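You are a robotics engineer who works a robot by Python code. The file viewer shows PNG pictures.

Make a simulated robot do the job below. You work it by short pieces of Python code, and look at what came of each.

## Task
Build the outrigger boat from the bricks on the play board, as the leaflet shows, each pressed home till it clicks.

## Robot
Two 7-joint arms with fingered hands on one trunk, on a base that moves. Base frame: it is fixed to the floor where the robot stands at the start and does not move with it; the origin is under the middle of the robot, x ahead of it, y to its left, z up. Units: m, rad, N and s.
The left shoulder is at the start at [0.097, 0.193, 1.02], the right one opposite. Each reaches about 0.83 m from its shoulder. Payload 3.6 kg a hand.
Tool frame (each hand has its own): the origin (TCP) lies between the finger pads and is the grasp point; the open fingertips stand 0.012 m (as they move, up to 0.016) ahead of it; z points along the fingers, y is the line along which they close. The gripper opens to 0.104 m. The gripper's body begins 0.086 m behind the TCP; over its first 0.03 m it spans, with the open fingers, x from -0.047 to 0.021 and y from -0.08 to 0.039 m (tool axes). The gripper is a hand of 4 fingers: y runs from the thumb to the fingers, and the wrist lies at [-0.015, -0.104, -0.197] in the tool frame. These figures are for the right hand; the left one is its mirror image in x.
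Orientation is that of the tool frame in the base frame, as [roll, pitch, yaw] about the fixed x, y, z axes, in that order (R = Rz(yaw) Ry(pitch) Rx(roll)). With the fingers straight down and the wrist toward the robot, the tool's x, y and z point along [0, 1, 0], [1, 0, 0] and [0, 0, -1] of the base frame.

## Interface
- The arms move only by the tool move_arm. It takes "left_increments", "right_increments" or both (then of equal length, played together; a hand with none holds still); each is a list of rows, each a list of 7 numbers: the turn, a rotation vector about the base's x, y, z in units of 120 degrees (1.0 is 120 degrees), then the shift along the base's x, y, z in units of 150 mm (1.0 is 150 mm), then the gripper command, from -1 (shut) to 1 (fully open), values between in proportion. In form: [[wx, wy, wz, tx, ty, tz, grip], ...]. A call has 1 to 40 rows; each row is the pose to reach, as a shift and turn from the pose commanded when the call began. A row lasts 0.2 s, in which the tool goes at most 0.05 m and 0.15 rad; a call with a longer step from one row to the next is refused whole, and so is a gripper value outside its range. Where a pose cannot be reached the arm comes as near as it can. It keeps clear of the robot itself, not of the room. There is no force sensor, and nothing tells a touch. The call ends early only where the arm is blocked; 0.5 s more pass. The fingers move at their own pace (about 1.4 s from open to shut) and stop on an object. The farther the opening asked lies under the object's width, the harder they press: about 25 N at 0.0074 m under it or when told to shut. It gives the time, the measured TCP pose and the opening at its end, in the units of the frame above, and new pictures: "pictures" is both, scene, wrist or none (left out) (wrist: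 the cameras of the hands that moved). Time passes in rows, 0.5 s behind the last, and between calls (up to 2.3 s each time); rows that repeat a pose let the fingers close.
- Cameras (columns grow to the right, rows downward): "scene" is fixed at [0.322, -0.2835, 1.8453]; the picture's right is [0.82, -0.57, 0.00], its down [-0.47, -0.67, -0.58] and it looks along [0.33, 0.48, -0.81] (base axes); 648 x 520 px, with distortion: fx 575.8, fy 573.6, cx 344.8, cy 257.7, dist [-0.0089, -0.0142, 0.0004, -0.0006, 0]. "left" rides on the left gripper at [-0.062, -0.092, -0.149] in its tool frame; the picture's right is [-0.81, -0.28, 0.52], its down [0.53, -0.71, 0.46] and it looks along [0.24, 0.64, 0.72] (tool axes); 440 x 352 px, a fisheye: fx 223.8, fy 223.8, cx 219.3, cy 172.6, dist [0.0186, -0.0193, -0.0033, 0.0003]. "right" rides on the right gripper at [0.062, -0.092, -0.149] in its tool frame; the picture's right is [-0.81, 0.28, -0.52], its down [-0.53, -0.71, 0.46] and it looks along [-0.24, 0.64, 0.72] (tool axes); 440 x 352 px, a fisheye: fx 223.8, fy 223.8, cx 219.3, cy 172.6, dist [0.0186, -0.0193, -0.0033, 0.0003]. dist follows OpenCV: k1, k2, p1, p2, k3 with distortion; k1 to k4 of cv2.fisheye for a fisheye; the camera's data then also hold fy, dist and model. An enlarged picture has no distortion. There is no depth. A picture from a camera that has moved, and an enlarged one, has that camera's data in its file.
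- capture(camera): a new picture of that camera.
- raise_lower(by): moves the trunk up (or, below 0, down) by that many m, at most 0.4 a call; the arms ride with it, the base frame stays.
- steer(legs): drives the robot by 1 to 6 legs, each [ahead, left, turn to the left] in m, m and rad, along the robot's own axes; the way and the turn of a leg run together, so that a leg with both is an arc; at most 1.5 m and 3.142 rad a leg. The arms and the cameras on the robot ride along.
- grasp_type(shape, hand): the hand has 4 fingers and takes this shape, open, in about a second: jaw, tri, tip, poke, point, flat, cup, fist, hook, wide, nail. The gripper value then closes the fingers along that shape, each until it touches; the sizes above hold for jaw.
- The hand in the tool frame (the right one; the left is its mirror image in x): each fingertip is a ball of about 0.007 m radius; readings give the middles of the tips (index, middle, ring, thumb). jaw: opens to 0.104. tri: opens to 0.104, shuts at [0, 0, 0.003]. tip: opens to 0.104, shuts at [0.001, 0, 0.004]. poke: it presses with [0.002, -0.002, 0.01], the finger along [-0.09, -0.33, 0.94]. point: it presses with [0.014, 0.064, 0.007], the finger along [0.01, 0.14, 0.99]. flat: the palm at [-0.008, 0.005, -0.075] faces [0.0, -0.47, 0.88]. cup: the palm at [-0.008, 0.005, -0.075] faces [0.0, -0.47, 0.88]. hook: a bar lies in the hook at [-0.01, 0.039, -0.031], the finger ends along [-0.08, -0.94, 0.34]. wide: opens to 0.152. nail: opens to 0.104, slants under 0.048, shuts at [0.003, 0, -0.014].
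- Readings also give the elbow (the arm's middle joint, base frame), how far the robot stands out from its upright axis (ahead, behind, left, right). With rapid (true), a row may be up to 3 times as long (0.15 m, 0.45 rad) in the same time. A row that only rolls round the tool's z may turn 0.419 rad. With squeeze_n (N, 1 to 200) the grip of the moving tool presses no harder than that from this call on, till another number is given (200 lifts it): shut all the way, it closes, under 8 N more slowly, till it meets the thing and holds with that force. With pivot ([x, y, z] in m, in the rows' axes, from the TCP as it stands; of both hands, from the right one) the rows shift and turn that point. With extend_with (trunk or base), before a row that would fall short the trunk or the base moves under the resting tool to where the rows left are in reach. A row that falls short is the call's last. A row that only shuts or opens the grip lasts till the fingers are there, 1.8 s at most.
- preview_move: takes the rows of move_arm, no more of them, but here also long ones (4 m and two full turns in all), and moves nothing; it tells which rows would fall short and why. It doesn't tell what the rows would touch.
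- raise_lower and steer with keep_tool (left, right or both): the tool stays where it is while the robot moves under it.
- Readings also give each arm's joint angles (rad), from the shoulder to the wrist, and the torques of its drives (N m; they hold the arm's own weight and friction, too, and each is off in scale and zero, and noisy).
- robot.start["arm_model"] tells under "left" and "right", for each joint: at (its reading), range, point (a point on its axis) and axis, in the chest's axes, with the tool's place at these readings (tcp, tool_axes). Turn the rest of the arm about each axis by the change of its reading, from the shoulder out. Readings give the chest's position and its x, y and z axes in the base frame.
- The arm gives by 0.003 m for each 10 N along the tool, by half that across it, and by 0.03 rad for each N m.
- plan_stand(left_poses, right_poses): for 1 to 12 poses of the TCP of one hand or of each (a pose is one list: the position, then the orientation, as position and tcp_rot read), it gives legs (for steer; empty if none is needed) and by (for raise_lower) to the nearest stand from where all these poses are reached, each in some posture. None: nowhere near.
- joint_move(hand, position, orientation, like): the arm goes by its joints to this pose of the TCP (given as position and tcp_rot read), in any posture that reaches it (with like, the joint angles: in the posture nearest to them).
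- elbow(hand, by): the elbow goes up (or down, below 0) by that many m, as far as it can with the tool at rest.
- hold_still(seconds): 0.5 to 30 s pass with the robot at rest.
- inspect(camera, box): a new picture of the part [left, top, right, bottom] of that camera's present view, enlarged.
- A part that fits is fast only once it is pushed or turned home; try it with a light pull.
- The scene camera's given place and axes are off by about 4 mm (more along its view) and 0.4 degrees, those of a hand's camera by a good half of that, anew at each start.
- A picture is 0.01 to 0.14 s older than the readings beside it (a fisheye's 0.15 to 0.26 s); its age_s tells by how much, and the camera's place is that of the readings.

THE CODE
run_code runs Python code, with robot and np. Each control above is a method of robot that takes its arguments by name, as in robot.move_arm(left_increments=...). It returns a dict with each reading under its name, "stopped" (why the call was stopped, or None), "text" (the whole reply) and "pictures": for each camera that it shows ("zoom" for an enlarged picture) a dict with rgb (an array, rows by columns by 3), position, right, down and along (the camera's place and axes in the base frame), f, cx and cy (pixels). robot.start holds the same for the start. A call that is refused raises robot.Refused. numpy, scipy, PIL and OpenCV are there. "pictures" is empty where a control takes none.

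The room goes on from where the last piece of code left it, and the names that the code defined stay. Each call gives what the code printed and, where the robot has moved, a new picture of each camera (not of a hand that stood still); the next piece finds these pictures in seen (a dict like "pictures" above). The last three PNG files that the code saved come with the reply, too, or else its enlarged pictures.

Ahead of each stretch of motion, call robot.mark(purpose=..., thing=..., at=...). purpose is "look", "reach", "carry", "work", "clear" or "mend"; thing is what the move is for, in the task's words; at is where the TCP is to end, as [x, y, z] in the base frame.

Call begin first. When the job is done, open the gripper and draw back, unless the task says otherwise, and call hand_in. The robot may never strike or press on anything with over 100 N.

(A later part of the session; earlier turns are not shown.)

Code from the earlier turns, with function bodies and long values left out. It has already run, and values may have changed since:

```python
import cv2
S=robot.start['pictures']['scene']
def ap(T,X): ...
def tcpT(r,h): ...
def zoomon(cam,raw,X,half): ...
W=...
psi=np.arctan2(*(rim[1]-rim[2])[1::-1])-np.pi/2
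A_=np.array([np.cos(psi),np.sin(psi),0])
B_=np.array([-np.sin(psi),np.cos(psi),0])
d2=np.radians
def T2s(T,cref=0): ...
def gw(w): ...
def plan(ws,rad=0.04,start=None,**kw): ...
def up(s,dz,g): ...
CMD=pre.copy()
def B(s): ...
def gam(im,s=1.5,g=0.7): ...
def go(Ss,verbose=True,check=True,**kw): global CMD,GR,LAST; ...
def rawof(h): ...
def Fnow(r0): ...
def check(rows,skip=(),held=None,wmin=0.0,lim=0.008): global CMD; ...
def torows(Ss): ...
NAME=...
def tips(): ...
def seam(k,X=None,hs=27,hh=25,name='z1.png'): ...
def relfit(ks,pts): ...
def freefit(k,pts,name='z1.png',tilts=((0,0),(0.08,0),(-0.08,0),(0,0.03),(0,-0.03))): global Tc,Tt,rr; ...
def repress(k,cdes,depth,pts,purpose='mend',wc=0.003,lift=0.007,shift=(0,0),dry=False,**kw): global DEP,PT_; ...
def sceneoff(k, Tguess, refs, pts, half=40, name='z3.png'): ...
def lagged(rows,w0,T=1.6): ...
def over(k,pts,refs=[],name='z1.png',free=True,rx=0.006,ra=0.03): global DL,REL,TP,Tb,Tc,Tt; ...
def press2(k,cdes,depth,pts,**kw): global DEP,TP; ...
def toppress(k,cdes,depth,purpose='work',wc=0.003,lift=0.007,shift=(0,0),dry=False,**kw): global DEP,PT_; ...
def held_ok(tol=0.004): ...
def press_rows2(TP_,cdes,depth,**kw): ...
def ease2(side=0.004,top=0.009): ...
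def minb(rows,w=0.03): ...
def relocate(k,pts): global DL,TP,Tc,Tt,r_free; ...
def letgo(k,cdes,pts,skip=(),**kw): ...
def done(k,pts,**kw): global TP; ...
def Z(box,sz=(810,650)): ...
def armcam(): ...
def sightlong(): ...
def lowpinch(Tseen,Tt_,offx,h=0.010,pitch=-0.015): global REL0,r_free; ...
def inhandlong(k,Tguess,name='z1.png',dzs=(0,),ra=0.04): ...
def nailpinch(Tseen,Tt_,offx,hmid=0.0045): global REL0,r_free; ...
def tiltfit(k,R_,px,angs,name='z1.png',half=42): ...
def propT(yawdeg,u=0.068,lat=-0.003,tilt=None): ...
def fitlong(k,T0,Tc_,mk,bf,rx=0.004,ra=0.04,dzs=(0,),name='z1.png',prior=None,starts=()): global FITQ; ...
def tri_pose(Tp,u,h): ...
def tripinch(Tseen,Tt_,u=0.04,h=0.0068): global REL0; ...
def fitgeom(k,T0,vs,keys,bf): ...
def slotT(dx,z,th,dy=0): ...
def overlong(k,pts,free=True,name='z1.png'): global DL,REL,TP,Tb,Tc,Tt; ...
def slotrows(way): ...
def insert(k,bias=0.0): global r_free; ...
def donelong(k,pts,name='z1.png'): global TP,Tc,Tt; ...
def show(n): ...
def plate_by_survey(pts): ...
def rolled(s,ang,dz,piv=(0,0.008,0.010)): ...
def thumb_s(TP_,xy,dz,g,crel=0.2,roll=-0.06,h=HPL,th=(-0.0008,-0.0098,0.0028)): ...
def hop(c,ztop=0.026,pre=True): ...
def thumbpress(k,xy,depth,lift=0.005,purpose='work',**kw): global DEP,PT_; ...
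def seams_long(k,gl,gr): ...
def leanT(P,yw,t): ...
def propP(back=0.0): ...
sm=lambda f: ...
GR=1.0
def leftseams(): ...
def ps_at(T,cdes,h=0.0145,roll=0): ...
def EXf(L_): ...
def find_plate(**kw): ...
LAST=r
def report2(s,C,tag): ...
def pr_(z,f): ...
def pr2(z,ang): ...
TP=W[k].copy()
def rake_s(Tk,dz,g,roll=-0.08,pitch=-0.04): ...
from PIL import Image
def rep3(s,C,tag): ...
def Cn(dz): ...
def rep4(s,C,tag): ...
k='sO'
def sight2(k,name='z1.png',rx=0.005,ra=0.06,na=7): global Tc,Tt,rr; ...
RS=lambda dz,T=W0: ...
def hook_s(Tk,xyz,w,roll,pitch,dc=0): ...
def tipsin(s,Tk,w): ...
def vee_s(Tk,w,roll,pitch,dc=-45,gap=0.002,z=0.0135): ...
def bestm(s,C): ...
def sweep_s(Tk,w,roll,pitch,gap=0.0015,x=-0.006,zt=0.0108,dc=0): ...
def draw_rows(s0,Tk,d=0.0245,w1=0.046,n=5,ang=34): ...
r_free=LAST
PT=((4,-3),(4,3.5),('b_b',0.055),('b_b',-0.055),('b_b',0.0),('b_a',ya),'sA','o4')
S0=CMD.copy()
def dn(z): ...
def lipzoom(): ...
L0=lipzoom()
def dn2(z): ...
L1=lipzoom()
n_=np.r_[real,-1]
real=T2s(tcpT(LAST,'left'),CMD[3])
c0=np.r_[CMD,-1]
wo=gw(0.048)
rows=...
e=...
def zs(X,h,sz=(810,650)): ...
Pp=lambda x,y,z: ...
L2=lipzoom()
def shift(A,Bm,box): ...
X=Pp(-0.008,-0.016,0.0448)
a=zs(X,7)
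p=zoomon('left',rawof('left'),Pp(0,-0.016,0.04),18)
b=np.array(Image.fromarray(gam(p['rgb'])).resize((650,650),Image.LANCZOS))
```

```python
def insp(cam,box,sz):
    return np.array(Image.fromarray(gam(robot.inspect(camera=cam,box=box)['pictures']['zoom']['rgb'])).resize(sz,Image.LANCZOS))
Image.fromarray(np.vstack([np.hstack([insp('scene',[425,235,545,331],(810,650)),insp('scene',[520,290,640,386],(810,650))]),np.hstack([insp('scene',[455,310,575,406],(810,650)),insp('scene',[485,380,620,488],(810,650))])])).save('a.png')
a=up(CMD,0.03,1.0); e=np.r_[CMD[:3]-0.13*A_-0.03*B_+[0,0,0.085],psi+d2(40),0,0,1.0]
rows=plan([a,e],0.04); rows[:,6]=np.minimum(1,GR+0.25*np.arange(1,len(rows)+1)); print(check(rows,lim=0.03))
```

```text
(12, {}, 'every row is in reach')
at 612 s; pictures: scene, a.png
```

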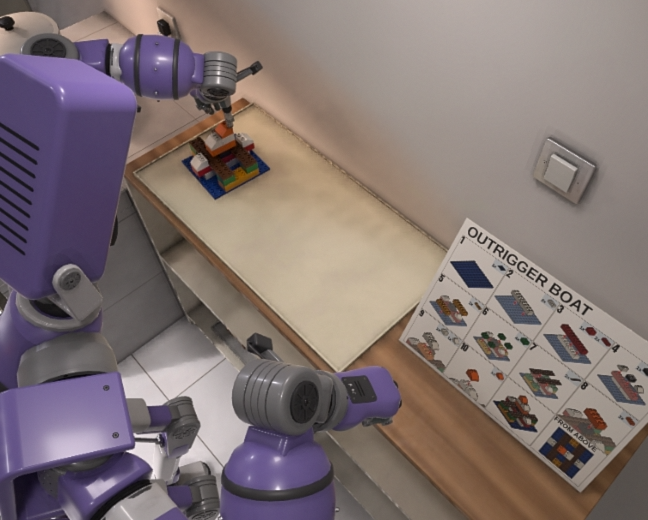

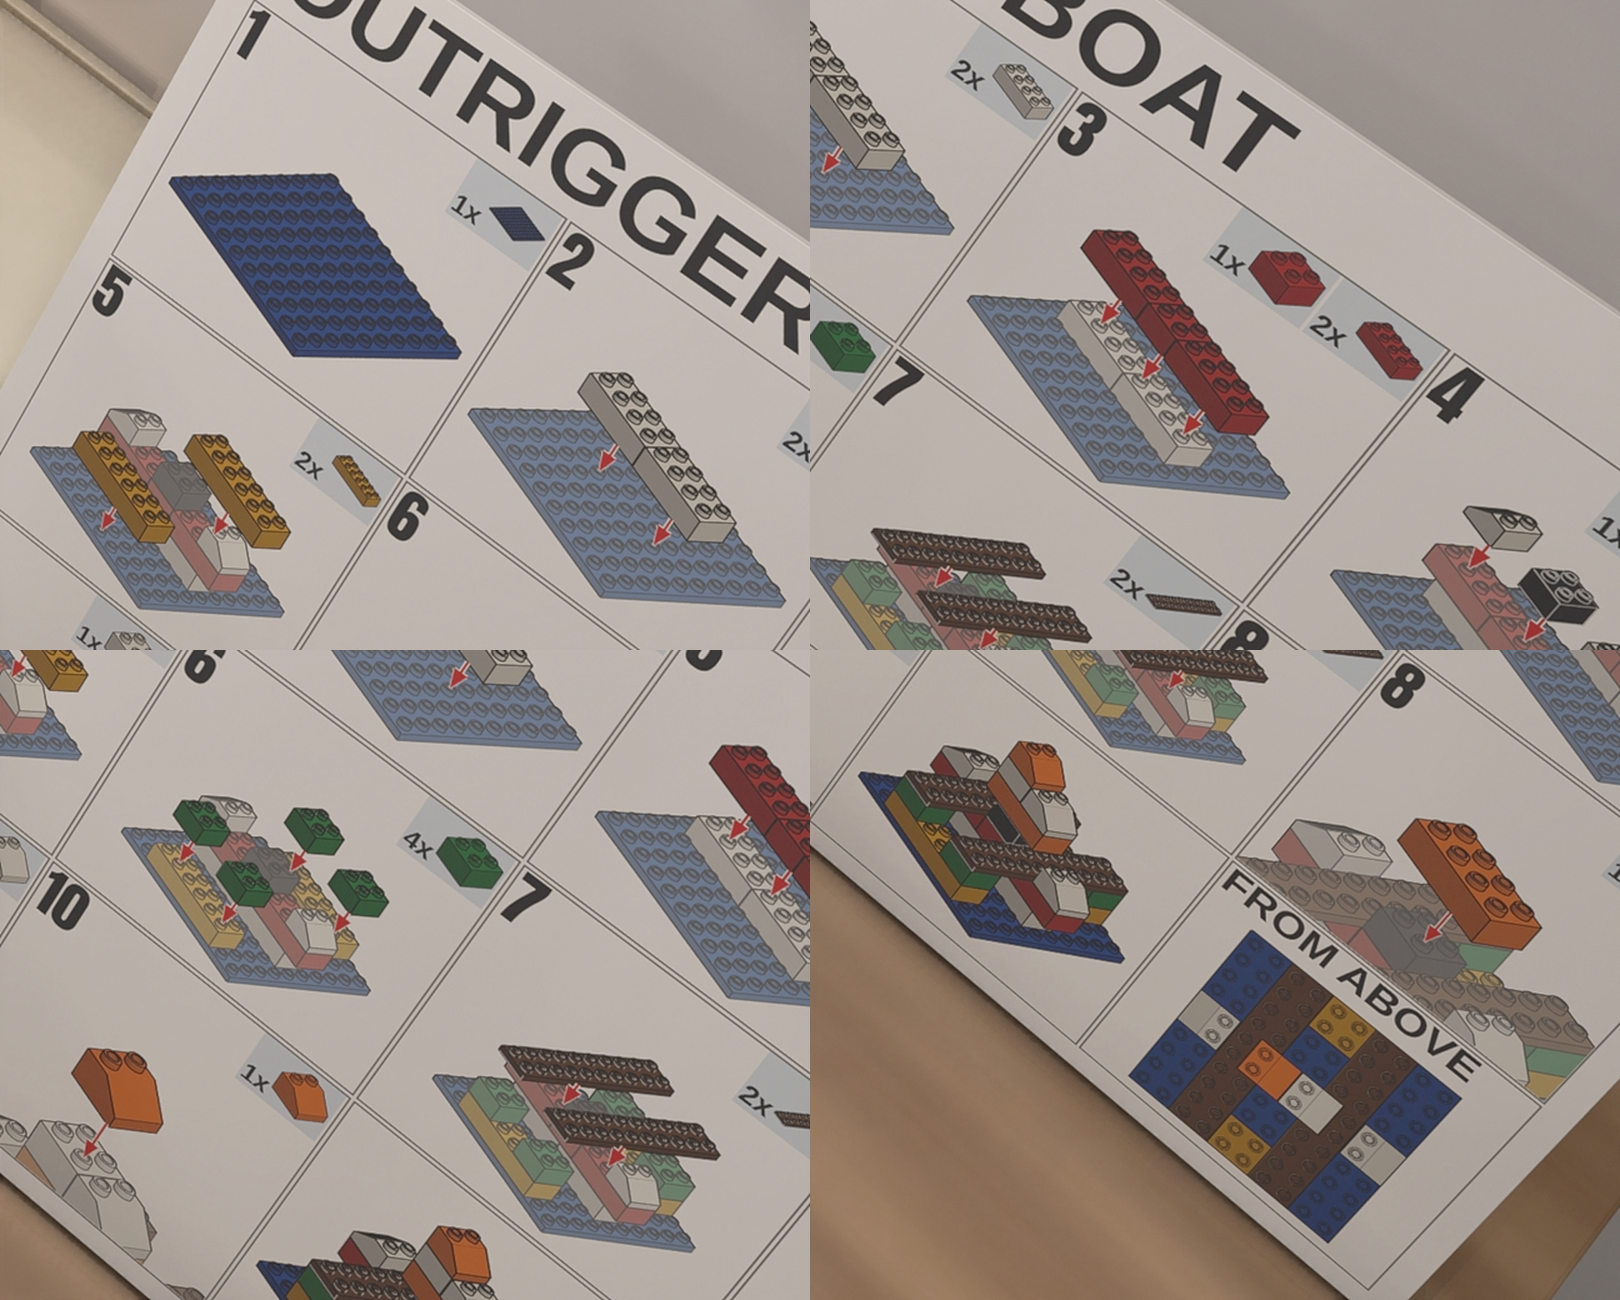

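```python
rows=np.vstack([rows,rows[-1:]]); Lr=torows(rows); Rr=[[0,0,0,0,0,0,float(min(1,-1+0.3*(i+1)))] for i in range(len(Lr))]
print(robot.preview_move(left_increments=Lr,right_increments=Rr)['text'].split('\n')[0])
robot.mark(purpose='clear',thing='outrigger boat',at=[float(v) for v in rows[-1][:3]])
LAST=robot.move_arm(left_increments=Lr,right_increments=Rr); CMD=rows[-1][:6].copy(); GR=1.0
print(LAST['stopped'],LAST['left_position'],LAST['left_width'],LAST['right_position'],LAST['right_width'])
p=robot.inspect(camera='scene',box=[168,112,285,206]); Image.fromarray(gam(p['pictures']['zoom']['rgb'])).resize((1166,936),Image.LANCZOS).save('c.png')
p=zoomon('left',rawof('left'),Pp(0,0,0.05),50); Image.fromarray(gam(p['rgb'])).resize((1000,1000),Image.LANCZOS).save('b.png')
```

```text
every row is in reach
None [0.5516, 0.6686, 1.0445] 0.0983 [0.4954, -0.0778, 1.1028] 0.0917
at 616 s; pictures: scene, right, left, c.png, b.png
```

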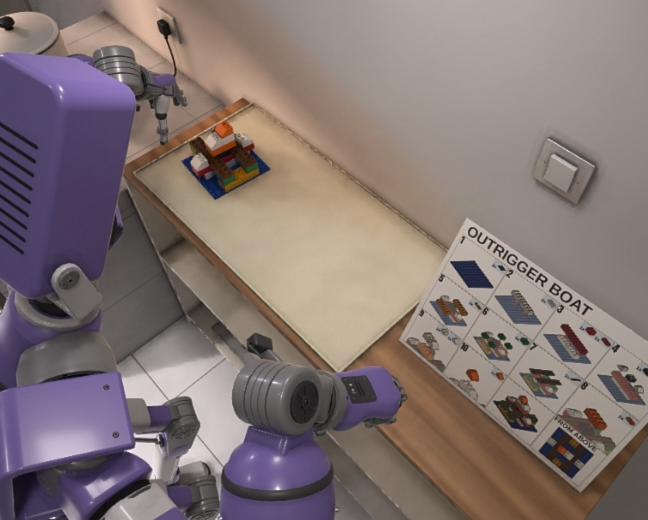

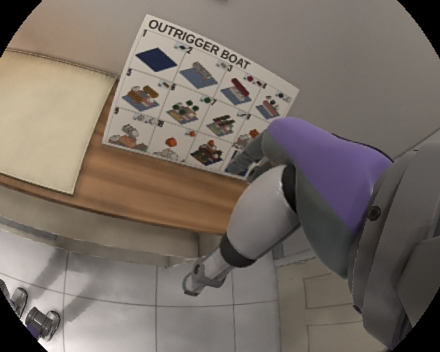

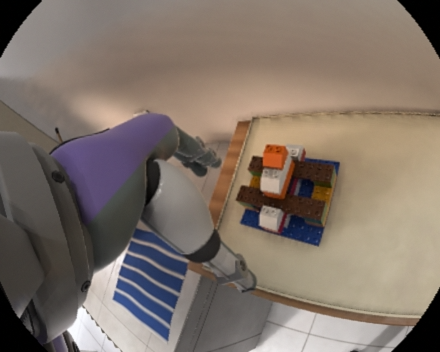

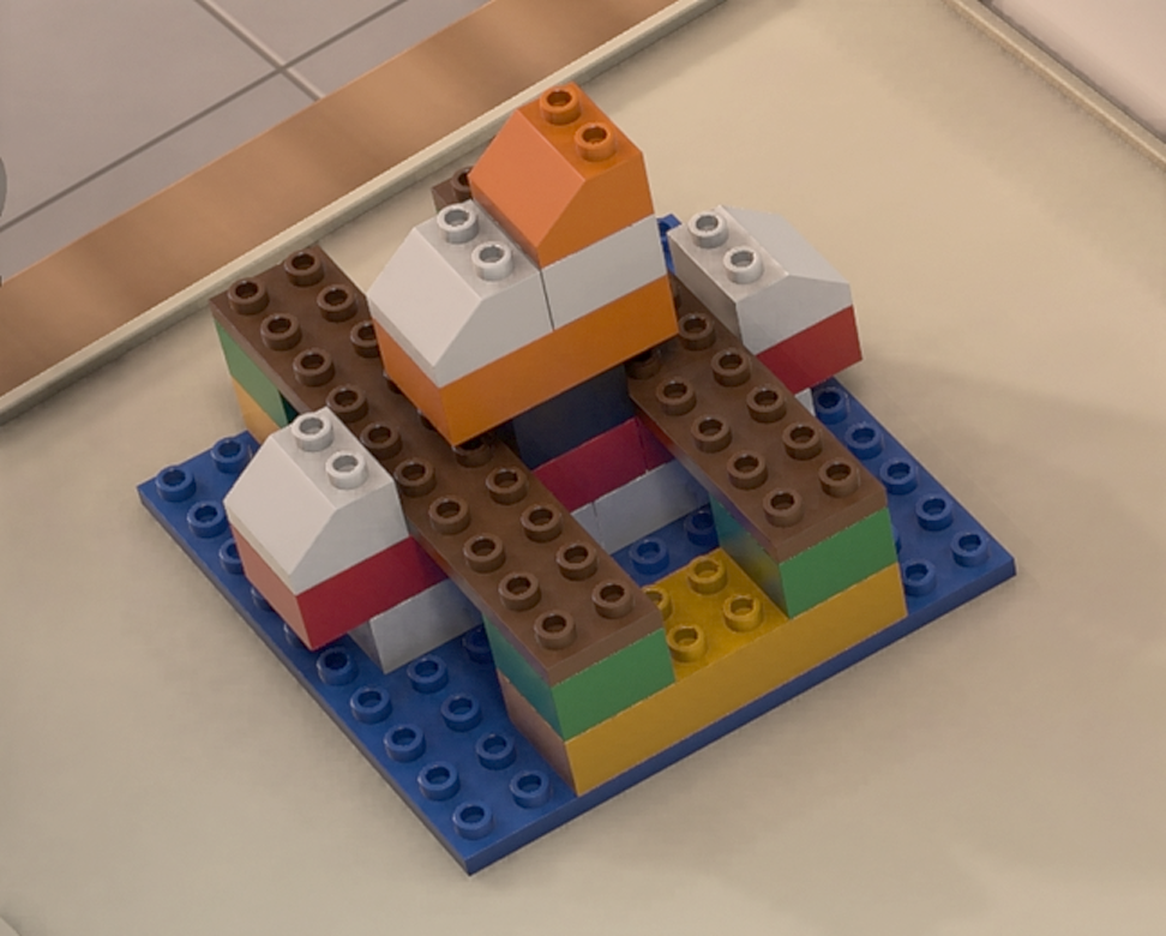

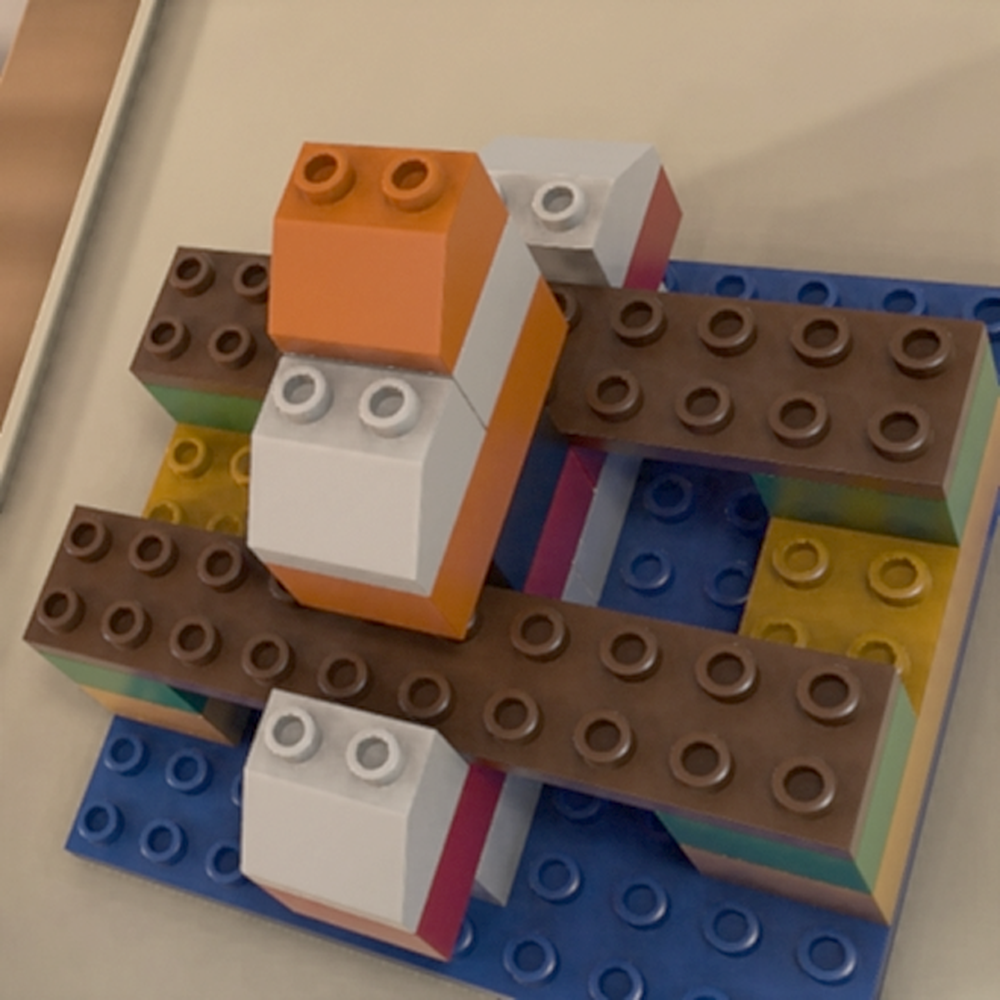

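Request:
hand_in()

```text
Handed in.
```

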